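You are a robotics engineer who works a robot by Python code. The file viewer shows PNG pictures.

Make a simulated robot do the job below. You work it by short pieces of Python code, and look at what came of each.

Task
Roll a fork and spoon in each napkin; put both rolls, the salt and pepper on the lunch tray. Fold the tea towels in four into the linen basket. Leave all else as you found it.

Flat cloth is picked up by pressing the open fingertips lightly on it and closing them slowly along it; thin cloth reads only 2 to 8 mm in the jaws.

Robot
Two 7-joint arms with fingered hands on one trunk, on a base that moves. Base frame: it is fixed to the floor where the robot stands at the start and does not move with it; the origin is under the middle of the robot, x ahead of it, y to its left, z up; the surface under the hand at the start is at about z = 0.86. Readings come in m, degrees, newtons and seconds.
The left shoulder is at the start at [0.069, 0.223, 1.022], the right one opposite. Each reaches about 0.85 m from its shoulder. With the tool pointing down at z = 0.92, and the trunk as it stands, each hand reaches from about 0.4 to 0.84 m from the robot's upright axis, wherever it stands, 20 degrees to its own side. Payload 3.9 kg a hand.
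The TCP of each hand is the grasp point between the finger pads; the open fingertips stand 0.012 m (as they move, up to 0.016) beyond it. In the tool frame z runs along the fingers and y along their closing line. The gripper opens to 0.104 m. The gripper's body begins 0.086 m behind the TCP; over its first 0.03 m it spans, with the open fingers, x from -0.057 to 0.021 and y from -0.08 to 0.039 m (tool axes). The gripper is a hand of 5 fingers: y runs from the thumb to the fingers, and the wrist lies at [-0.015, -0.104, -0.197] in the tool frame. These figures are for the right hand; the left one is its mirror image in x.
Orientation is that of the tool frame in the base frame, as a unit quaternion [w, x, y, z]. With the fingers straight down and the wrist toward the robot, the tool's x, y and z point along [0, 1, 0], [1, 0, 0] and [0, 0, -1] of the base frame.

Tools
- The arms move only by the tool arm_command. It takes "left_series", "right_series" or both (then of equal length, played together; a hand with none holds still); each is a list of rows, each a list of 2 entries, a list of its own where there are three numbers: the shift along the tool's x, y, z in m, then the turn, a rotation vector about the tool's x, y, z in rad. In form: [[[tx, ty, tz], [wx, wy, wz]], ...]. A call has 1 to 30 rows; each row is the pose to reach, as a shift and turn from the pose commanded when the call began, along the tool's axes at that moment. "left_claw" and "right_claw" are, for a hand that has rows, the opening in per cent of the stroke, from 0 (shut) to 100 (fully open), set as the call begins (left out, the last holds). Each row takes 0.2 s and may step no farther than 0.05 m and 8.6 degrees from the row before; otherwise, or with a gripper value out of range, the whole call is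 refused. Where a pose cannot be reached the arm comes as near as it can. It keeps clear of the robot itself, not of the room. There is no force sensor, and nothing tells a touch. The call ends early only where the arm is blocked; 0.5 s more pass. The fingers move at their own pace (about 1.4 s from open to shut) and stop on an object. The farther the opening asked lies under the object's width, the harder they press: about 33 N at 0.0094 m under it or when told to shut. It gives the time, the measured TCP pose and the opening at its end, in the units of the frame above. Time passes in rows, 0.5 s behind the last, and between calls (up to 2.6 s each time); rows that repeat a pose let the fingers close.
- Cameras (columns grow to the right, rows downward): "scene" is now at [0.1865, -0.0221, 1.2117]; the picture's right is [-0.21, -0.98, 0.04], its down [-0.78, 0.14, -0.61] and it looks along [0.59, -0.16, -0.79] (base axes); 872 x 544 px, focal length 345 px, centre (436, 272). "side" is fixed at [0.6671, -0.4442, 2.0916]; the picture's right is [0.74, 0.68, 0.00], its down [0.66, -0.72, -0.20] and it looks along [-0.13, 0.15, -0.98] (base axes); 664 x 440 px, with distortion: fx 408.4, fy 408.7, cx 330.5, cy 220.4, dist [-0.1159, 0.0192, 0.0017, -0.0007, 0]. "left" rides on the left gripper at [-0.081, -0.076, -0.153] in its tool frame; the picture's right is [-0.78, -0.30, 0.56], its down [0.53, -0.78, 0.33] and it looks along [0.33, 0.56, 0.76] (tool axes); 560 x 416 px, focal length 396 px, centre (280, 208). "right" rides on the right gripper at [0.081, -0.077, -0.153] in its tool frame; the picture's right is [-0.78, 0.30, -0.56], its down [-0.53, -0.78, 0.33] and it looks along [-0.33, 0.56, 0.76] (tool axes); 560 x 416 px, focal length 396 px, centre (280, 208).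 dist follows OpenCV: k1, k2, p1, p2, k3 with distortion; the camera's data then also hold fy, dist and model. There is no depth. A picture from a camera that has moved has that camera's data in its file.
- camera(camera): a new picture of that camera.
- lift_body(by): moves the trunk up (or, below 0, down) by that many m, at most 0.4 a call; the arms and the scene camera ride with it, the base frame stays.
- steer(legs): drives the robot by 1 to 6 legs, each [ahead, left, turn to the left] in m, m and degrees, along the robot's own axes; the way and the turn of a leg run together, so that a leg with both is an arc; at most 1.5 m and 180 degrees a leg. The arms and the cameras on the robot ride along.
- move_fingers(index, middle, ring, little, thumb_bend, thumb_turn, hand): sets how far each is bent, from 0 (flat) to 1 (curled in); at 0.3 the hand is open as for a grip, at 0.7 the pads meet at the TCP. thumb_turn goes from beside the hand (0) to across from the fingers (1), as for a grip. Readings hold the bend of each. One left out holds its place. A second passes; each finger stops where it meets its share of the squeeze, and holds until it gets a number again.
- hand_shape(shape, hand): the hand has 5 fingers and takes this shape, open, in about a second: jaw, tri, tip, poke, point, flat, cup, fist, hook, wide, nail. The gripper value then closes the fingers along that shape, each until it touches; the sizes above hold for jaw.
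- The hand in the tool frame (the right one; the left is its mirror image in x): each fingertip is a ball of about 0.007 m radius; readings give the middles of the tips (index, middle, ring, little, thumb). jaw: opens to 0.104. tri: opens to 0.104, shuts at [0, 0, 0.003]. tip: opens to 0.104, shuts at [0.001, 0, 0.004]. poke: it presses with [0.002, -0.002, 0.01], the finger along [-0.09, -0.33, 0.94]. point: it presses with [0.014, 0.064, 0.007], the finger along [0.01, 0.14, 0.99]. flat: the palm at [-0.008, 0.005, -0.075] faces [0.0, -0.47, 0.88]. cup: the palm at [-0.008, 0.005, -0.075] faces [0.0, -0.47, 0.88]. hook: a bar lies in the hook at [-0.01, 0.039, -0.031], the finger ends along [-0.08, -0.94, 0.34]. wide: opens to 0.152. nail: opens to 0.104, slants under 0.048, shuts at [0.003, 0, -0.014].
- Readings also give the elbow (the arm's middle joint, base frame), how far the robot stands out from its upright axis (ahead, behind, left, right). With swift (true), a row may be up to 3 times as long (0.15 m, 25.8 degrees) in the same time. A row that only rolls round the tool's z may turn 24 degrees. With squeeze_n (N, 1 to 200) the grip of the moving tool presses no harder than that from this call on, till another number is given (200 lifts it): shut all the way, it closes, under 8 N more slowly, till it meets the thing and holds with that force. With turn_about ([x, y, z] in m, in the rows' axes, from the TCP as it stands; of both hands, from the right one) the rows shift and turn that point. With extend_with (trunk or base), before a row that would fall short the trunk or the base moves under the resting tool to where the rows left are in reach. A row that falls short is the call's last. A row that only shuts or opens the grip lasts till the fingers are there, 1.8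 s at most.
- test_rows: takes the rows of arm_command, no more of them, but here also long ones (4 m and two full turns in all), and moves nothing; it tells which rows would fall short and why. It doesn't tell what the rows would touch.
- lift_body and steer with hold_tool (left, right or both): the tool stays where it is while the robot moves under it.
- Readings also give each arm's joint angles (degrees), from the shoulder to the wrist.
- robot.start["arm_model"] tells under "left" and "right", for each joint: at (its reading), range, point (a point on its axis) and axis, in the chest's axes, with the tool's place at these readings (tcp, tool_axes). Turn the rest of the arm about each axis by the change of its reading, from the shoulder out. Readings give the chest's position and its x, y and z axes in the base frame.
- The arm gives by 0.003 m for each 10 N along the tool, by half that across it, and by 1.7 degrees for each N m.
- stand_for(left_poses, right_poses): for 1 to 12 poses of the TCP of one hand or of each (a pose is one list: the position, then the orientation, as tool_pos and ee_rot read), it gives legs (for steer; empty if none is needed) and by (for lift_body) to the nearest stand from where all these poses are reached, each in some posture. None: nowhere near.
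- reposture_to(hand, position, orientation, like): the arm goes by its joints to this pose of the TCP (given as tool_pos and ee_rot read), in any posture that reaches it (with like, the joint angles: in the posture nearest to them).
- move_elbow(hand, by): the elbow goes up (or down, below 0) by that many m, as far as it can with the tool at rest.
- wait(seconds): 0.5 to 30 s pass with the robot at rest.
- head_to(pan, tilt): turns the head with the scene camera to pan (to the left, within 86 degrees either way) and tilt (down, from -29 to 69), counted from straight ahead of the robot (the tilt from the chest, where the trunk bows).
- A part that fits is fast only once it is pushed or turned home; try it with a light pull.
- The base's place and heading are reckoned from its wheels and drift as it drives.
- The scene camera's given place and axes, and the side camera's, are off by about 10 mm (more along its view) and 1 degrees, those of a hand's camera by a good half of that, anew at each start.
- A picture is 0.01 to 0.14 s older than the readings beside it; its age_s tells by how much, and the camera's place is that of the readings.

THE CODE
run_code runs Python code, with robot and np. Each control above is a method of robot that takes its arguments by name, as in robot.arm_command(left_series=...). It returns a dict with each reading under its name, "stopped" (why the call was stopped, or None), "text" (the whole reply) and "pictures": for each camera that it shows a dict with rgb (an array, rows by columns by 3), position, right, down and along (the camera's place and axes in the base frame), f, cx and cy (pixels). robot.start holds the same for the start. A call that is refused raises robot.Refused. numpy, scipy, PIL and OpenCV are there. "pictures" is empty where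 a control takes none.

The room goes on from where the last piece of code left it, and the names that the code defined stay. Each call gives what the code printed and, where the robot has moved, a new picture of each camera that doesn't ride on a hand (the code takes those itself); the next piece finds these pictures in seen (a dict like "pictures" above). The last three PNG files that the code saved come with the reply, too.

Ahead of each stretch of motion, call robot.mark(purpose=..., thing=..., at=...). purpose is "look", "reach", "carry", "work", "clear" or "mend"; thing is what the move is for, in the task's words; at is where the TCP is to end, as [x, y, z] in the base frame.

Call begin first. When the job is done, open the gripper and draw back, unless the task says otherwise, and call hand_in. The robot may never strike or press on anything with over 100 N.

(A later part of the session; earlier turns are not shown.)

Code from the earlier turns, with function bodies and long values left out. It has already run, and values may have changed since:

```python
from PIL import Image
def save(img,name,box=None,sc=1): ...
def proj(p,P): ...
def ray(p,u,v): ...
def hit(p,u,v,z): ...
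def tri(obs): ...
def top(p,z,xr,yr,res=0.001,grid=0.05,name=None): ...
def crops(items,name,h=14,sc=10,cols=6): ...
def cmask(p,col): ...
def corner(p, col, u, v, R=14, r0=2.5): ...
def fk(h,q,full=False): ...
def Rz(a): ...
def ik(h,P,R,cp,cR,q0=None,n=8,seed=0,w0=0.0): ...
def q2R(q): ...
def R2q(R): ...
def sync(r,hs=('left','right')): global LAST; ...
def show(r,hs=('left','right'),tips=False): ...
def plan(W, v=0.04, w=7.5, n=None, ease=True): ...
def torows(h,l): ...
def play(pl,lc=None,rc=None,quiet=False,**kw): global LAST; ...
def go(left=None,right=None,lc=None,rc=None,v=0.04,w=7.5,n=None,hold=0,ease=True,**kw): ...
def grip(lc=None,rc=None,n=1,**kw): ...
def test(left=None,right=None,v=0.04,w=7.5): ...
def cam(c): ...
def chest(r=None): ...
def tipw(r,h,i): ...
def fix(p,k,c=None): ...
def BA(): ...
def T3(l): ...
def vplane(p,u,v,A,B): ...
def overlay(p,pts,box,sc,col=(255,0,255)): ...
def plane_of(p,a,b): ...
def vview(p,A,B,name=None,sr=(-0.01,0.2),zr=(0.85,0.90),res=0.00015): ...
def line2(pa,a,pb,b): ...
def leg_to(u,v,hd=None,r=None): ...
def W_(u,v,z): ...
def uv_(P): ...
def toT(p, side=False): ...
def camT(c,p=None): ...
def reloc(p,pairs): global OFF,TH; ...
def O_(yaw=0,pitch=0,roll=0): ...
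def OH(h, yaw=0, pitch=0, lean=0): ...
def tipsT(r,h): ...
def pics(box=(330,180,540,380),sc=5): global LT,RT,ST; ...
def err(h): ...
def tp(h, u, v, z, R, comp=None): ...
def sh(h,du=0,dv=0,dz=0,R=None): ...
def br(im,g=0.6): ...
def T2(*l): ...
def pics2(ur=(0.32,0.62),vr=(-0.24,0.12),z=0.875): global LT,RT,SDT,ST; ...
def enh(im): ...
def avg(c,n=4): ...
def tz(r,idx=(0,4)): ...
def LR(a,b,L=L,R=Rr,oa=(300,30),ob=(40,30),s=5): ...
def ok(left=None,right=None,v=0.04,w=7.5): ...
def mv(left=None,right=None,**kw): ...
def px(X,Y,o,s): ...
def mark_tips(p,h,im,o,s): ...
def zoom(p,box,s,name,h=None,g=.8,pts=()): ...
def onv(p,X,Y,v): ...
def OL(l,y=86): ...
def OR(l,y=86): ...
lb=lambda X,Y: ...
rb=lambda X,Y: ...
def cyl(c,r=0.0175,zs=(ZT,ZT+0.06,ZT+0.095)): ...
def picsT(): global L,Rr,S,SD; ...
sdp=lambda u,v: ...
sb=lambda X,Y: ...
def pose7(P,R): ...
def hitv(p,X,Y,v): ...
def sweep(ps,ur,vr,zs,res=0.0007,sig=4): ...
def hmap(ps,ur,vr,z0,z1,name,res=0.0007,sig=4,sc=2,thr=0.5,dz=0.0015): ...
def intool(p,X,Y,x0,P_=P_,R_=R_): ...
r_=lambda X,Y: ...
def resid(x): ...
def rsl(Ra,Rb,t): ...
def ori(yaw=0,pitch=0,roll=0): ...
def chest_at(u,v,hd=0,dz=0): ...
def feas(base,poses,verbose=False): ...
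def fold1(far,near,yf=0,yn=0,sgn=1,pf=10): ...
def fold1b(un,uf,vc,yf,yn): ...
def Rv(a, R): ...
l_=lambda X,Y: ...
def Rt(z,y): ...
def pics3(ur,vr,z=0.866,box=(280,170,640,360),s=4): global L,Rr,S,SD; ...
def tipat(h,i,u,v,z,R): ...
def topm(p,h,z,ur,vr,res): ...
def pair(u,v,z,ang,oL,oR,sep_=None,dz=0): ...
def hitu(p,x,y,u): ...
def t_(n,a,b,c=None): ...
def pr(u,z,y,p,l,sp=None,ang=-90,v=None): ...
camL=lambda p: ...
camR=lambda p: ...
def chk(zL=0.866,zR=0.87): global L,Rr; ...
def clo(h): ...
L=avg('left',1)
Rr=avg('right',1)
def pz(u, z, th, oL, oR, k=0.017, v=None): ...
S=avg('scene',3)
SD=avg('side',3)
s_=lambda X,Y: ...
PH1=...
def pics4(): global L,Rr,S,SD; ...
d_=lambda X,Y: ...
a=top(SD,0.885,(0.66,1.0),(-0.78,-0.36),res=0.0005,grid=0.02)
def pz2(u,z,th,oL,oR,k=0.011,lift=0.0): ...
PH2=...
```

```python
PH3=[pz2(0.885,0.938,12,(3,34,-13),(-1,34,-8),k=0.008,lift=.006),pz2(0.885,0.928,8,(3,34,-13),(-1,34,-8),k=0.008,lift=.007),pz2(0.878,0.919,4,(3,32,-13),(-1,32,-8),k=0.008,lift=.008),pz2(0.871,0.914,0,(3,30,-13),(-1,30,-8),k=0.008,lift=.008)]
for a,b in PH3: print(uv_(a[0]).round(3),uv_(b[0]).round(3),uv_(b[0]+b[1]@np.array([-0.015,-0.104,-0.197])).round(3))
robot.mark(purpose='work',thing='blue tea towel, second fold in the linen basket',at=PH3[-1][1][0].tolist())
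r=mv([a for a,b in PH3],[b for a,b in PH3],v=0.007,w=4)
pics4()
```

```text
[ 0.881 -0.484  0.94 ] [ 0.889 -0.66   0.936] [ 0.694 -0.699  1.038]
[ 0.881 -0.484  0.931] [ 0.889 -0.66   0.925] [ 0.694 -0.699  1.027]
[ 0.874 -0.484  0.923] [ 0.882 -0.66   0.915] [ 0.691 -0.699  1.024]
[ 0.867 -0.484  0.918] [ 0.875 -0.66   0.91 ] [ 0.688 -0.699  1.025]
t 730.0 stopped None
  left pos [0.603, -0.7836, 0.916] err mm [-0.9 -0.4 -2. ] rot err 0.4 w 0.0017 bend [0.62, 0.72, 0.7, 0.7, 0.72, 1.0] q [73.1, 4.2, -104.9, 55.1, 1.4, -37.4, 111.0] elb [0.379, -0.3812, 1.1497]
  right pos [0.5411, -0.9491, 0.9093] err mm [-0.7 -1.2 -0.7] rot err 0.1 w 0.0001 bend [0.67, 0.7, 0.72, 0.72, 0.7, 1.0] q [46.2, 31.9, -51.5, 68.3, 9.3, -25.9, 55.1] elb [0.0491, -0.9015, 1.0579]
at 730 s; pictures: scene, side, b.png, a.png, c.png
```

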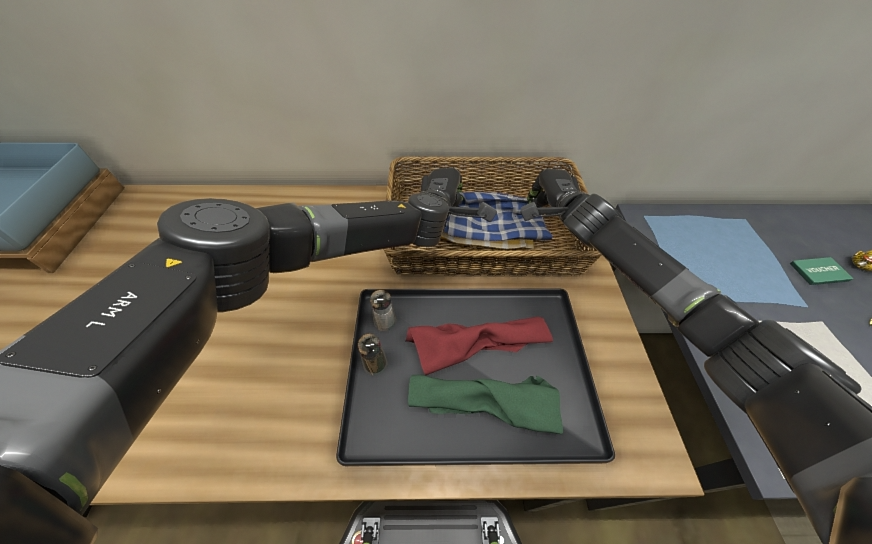

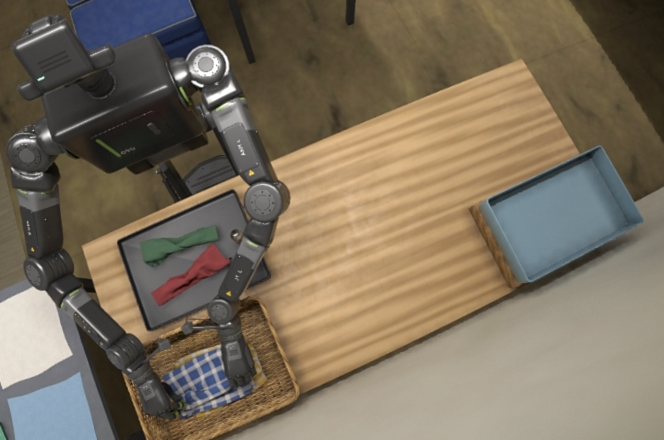

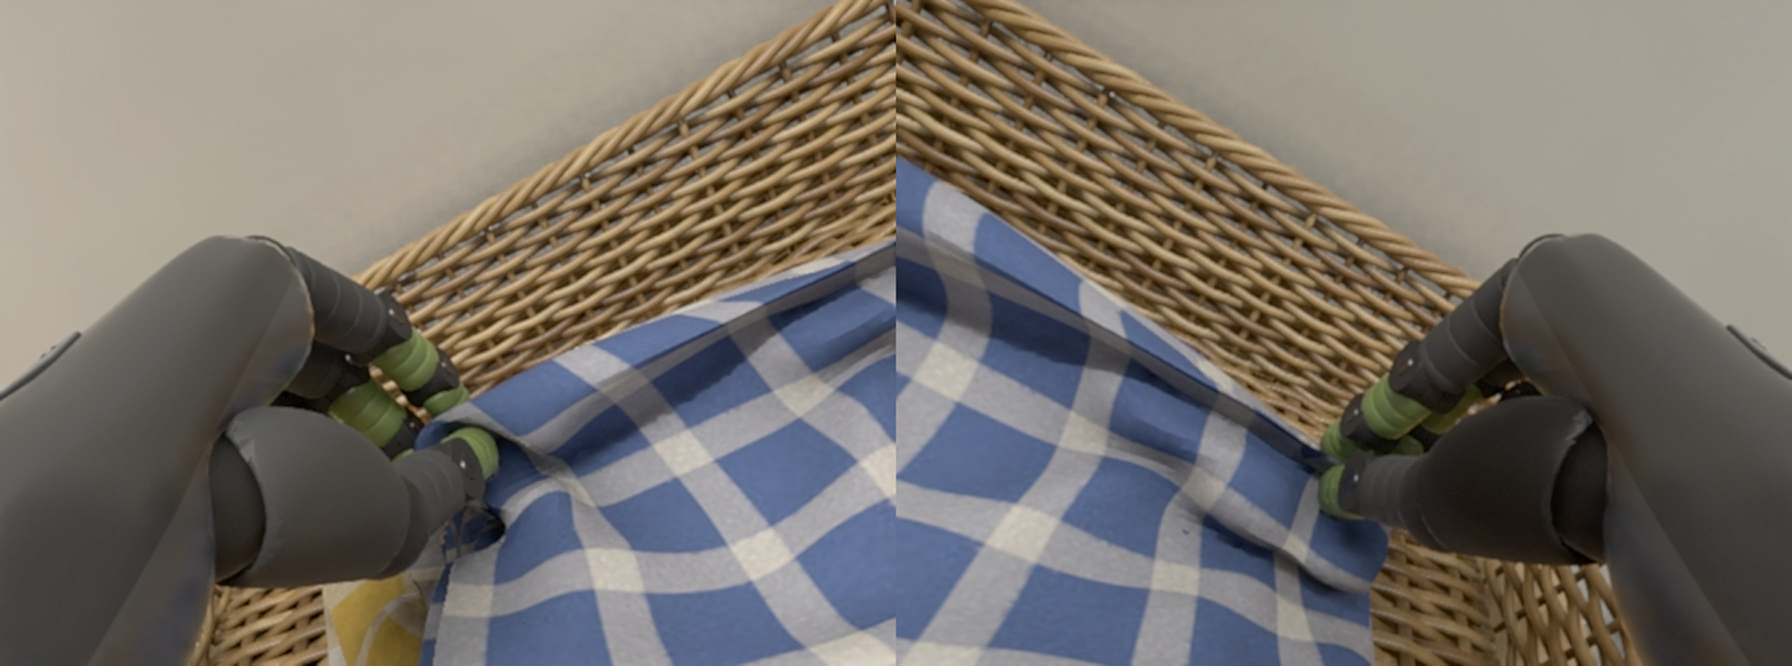

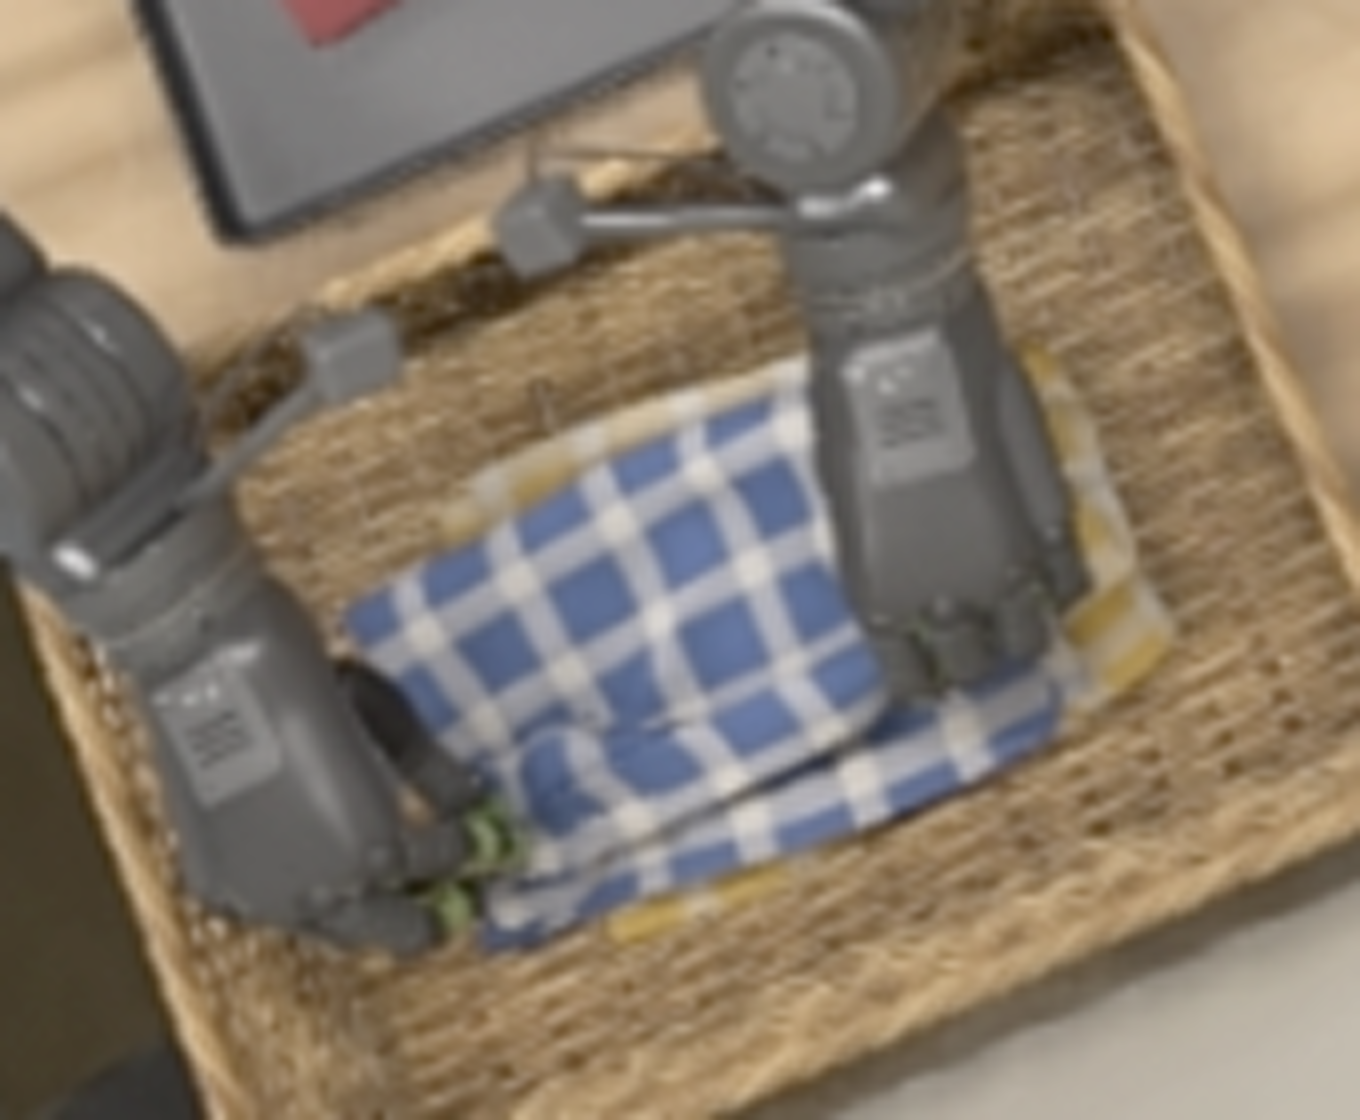

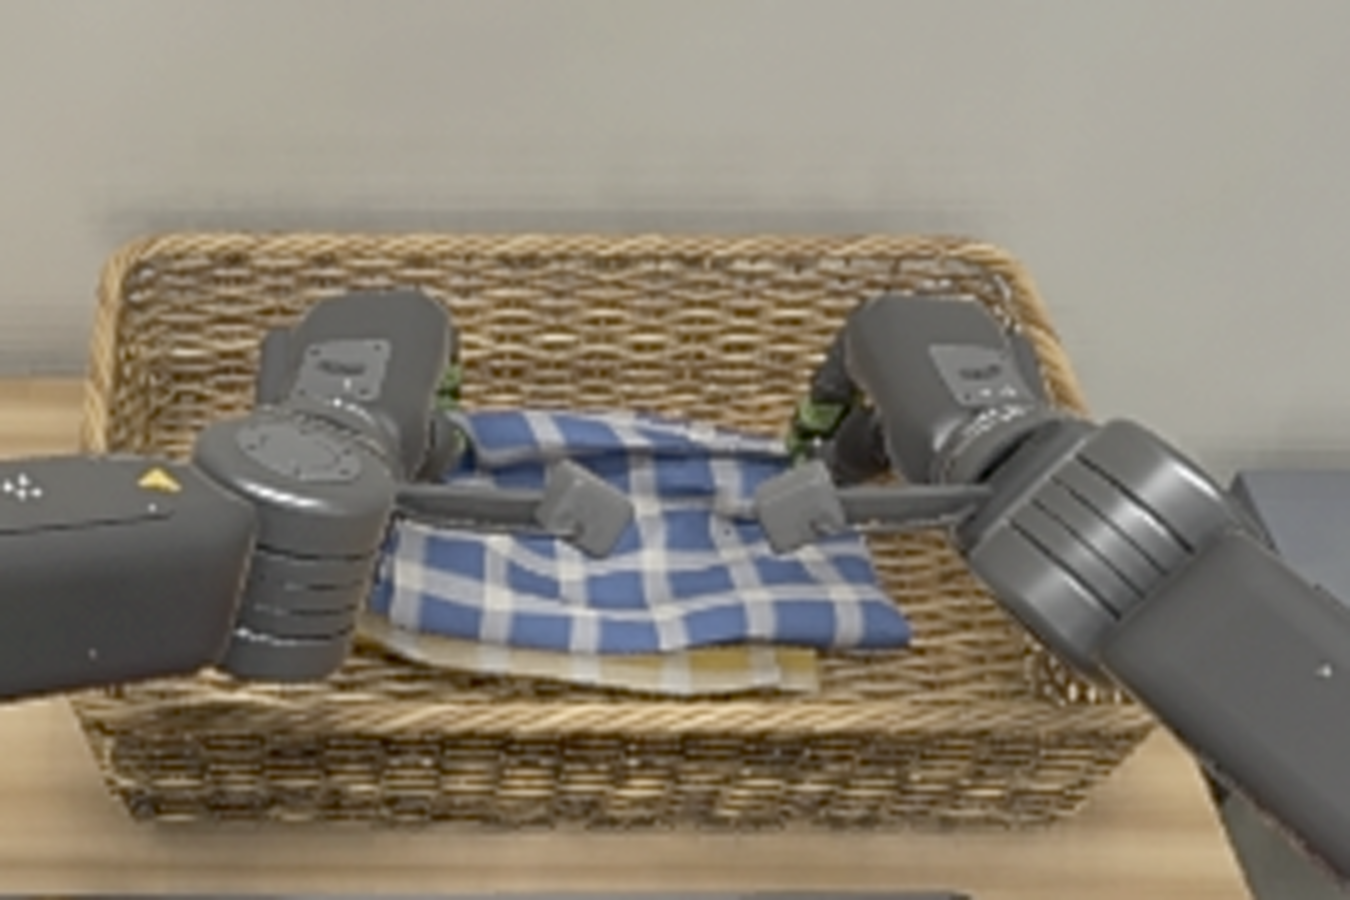

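```python
PH4=[pz2(0.880,0.921,4,(3,31,-13),(-1,31,-8),k=0.006,lift=.008),pz2(0.890,0.920,0,(3,31,-13),(-1,31,-8),k=0.004,lift=.008)]
robot.mark(purpose='work',thing='blue tea towel, second fold in the linen basket',at=PH4[-1][1][0].tolist())
r=mv([a for a,b in PH4],[b for a,b in PH4],v=0.007,w=4)
pics4()
```

```text
t 731.4 stopped None
  left pos [0.6215, -0.7935, 0.9233] err mm [-1.7 -2.1 -0.7] rot err 0.3 w 0.0017 bend [0.62, 0.72, 0.7, 0.7, 0.72, 1.0] q [73.0, 1.3, -104.0, 47.6, 1.4, -32.7, 110.0] elb [0.3745, -0.3943, 1.1486]
  right pos [0.5571, -0.9568, 0.9149] err mm [-0.3 -2.2 -1.1] rot err 0.2 w 0.0001 bend [0.67, 0.7, 0.72, 0.72, 0.7, 1.0] q [48.7, 30.0, -52.2, 63.6, 10.3, -23.7, 53.6] elb [0.0621, -0.8955, 1.0644]
at 731 s; pictures: scene, side, b.png, a.png, c.png
```

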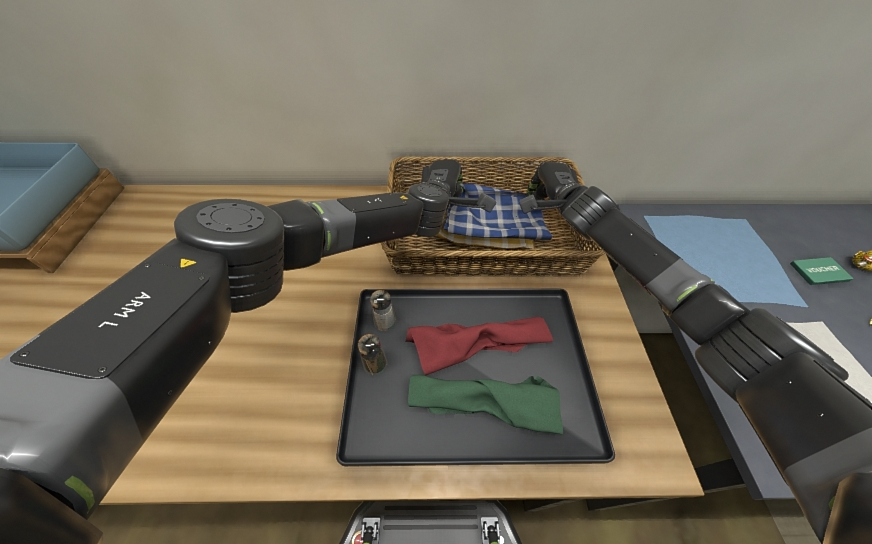

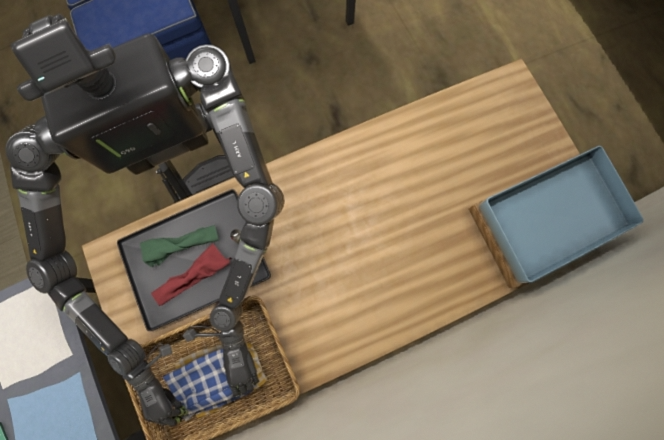

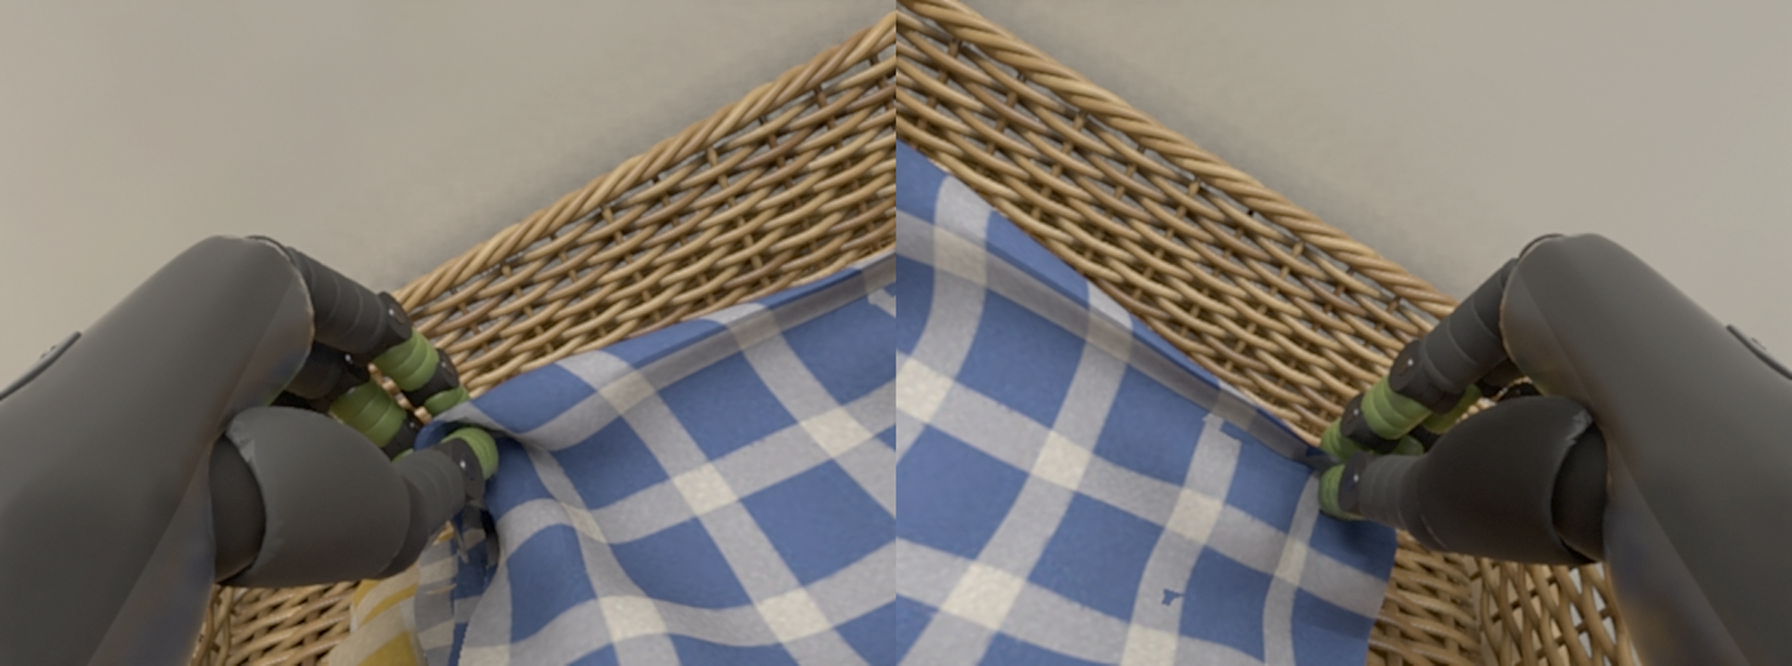

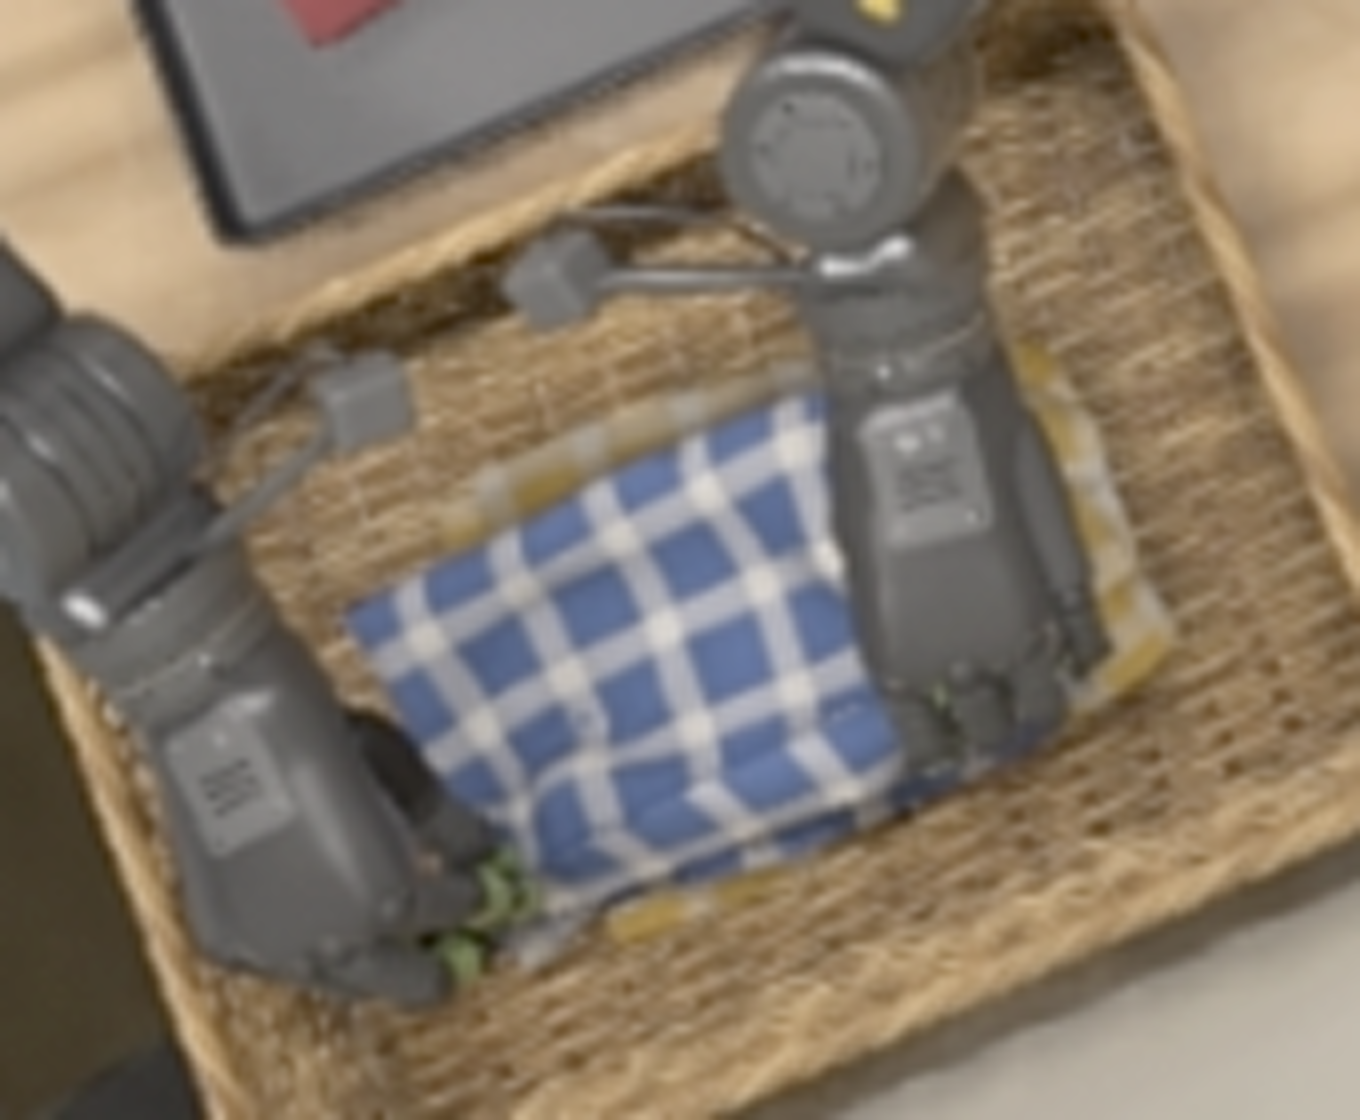

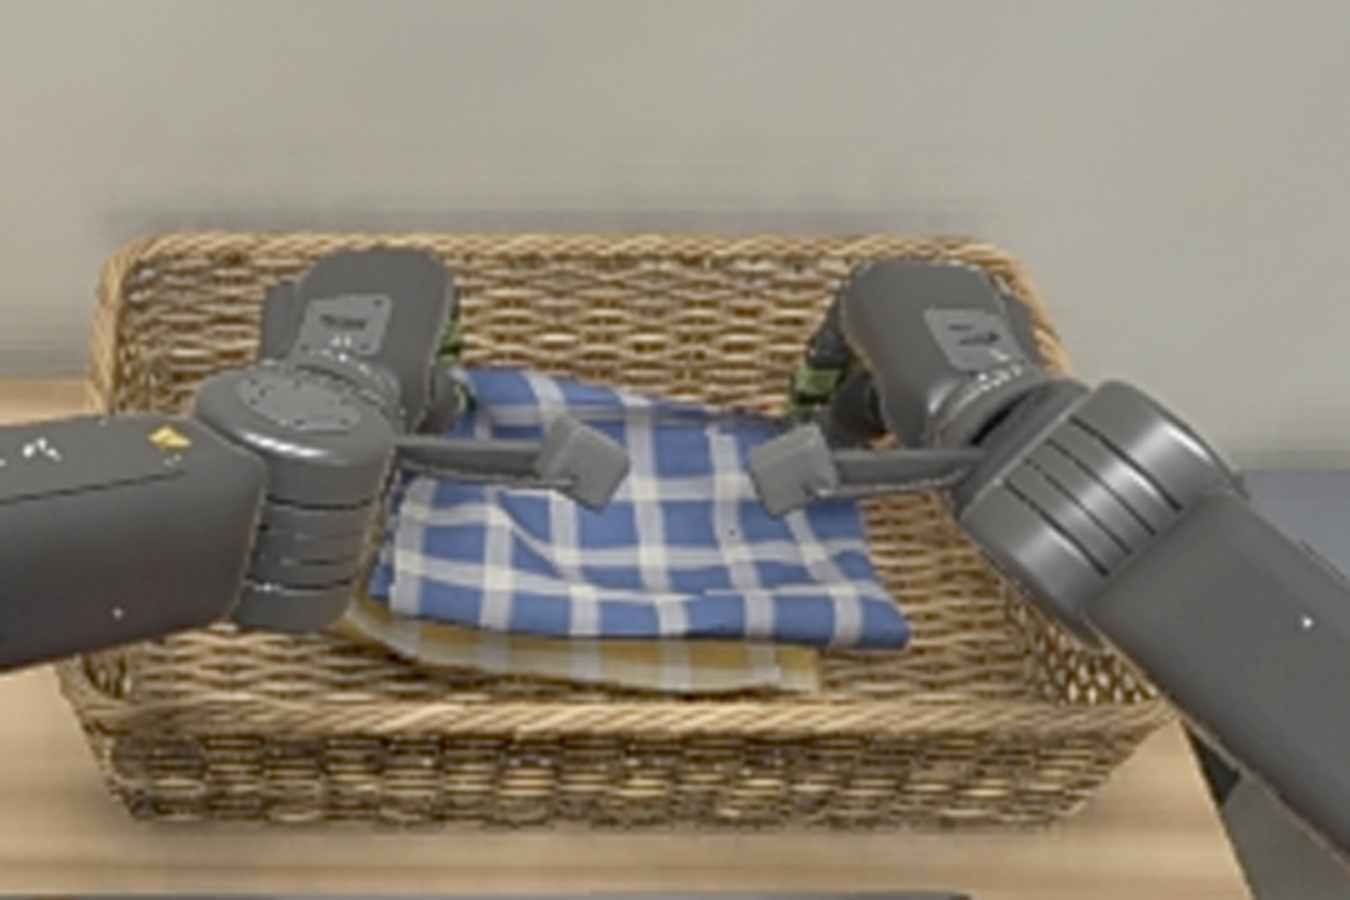

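```python
robot.mark(purpose='clear',thing='blue tea towel',at=W_(0.80,-0.70,1.06).tolist())
pf=((-.002,-0.001),(-.005,0.0),(-.008,0.003),(-.010,.009),(-.011,.020),(-.013,.036),(-.018,.056))
r=play({'left':[sh('left',a_,0,b_) for a_,b_ in pf],'right':[sh('right',a_,0,b_) for a_,b_ in pf]},42,42,quiet=True)
L=avg('left',1);Rr=avg('right',1);save(br(np.hstack([L['rgb'],Rr['rgb']]),.7),'b.png',sc=1.6)
SD=avg('side',3);S=avg('scene',2);zoom(SD,(120,300,290,440),8,'a.png',g=.7);zoom(S,(370,110,640,290),5,'c.png',g=.65);
```

```text
at 734 s; pictures: scene, side, b.png, a.png, c.png
```

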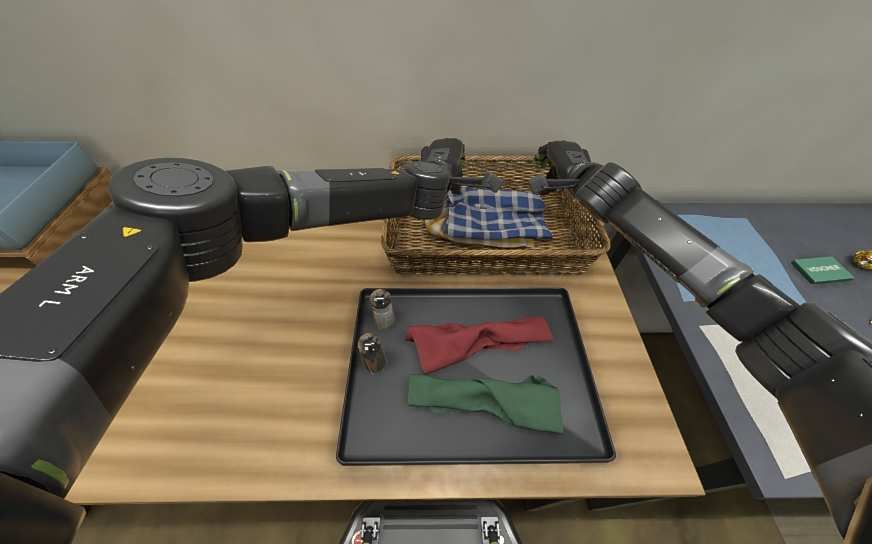

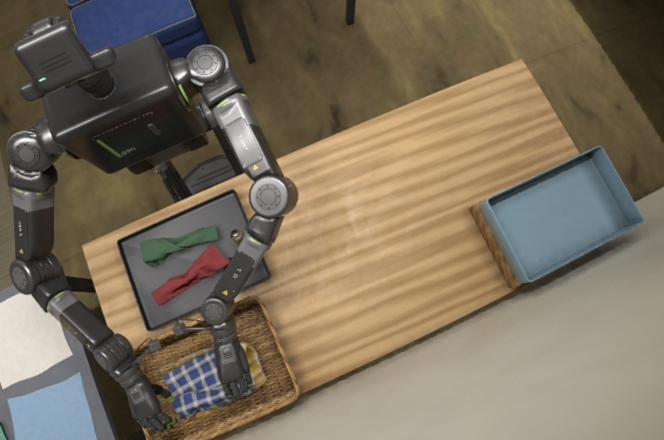

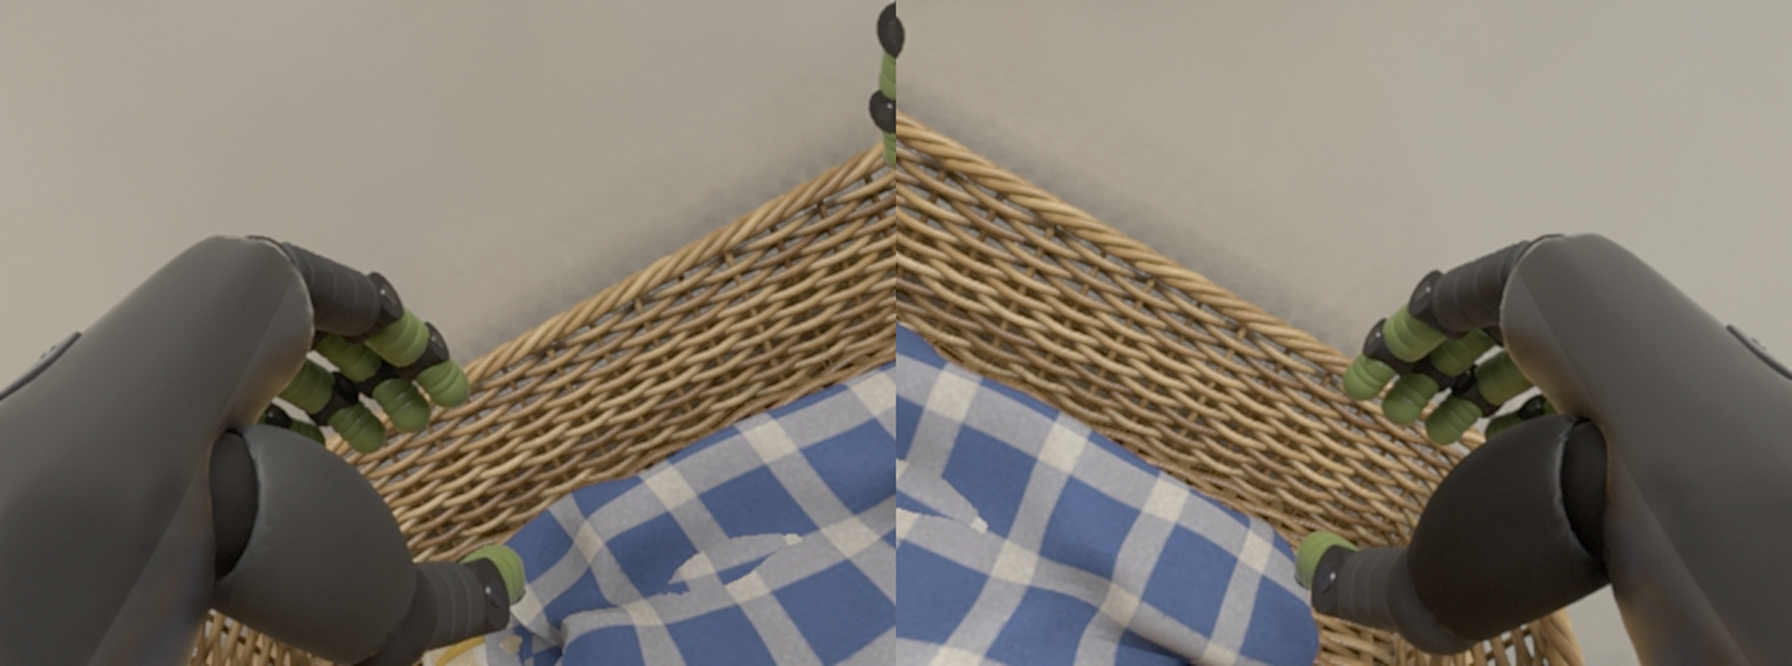

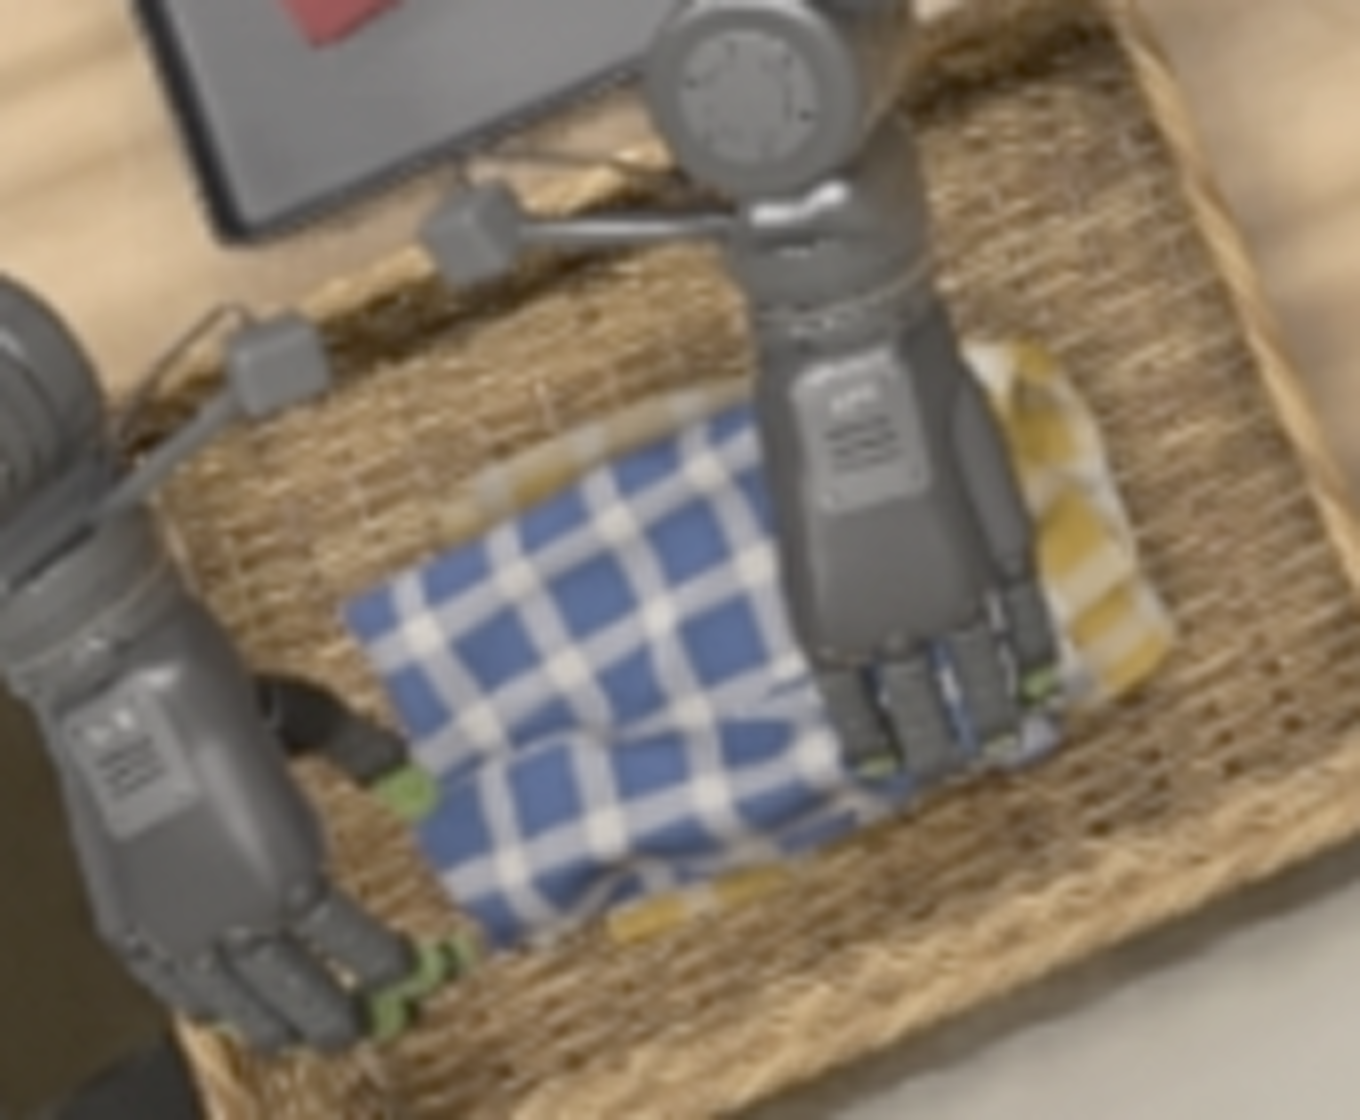

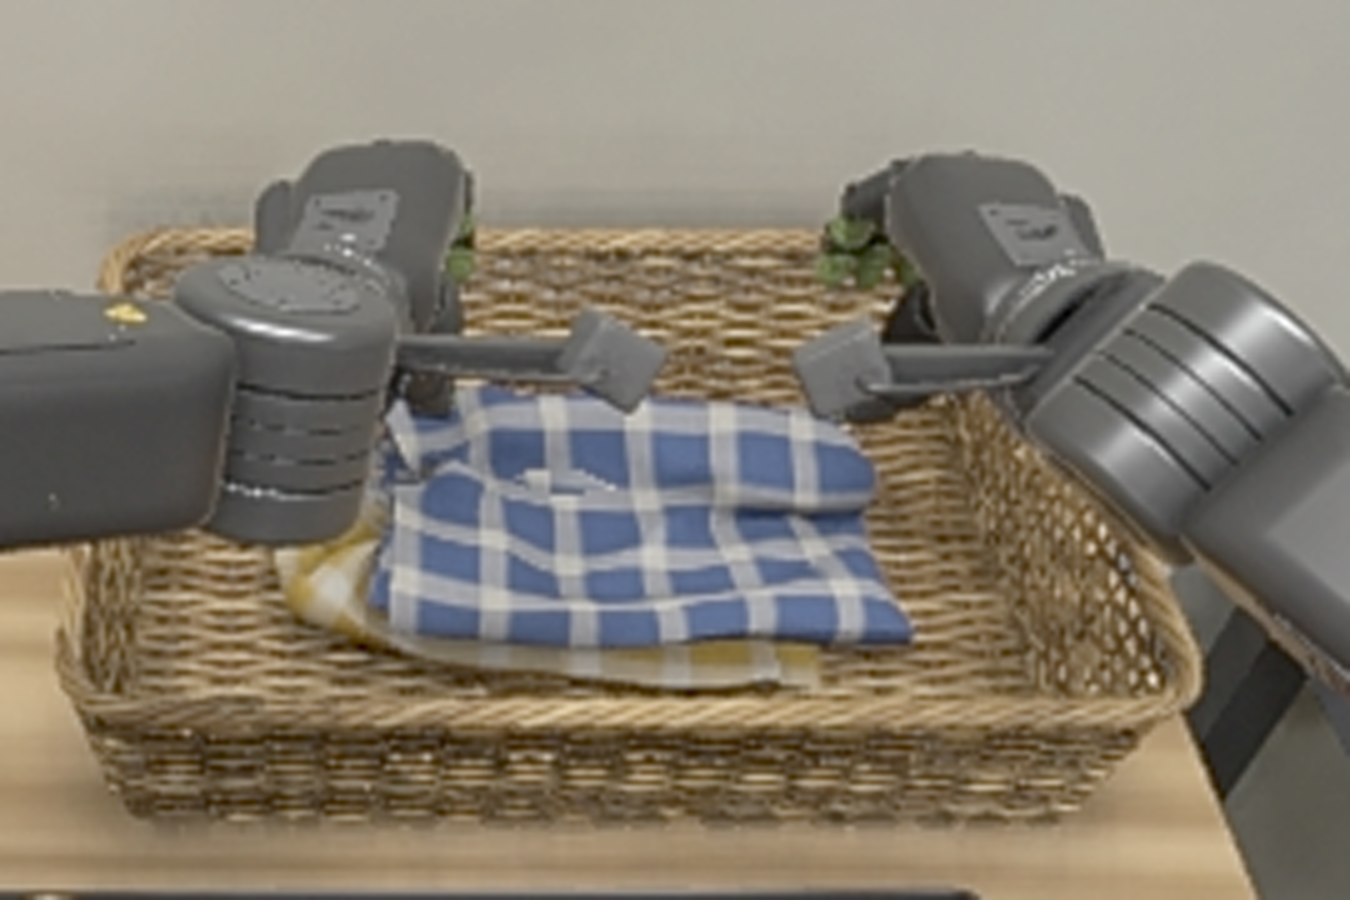

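```python
PLc=[(W_(0.85,-0.46,1.02),OH('left',5,22,-10)),(W_(0.80,-0.36,1.07),OH('left',8,12,-4))]
PRc=[(W_(0.85,-0.68,1.02),OH('right',2,22,-7)),(W_(0.80,-0.755,1.07),OH('right',8,12,-4))]
robot.mark(purpose='clear',thing='blue tea towel',at=PRc[-1][0].tolist())
r=mv(PLc,PRc,lc=70,rc=70,v=0.03)
L=avg('left',3);Rr=avg('right',3);save(br(np.hstack([L['rgb'],Rr['rgb']]),.7),'b.png',sc=1.6)
SD=avg('side',6);S=avg('scene',4);zoom(SD,(150,330,280,430),10,'a.png',g=.7);zoom(S,(410,170,570,265),9,'c.png',g=.65);
```

```text
t 736.2 stopped None
  left pos [0.5885, -0.6428, 1.0699] err mm [-2.9 -0.1 -0.1] rot err 0.3 w 0.0731 bend [0.42, 0.42, 0.42, 0.42, 0.42, 0.99] q [103.3, 27.6, -110.4, 89.2, 55.2, -48.0, 74.7] elb [0.4171, -0.2536, 1.3111]
  right pos [0.432, -1.0083, 1.0694] err mm [-3.4 -2.7 -0.6] rot err 0.3 w 0.0725 bend [0.42, 0.42, 0.42, 0.42, 0.43, 0.99] q [69.8, 55.7, -60.3, 84.6, 66.0, -53.1, 20.1] elb [-0.0129, -0.9853, 1.1889]
at 736 s; pictures: scene, side, b.png, a.png, c.png
```

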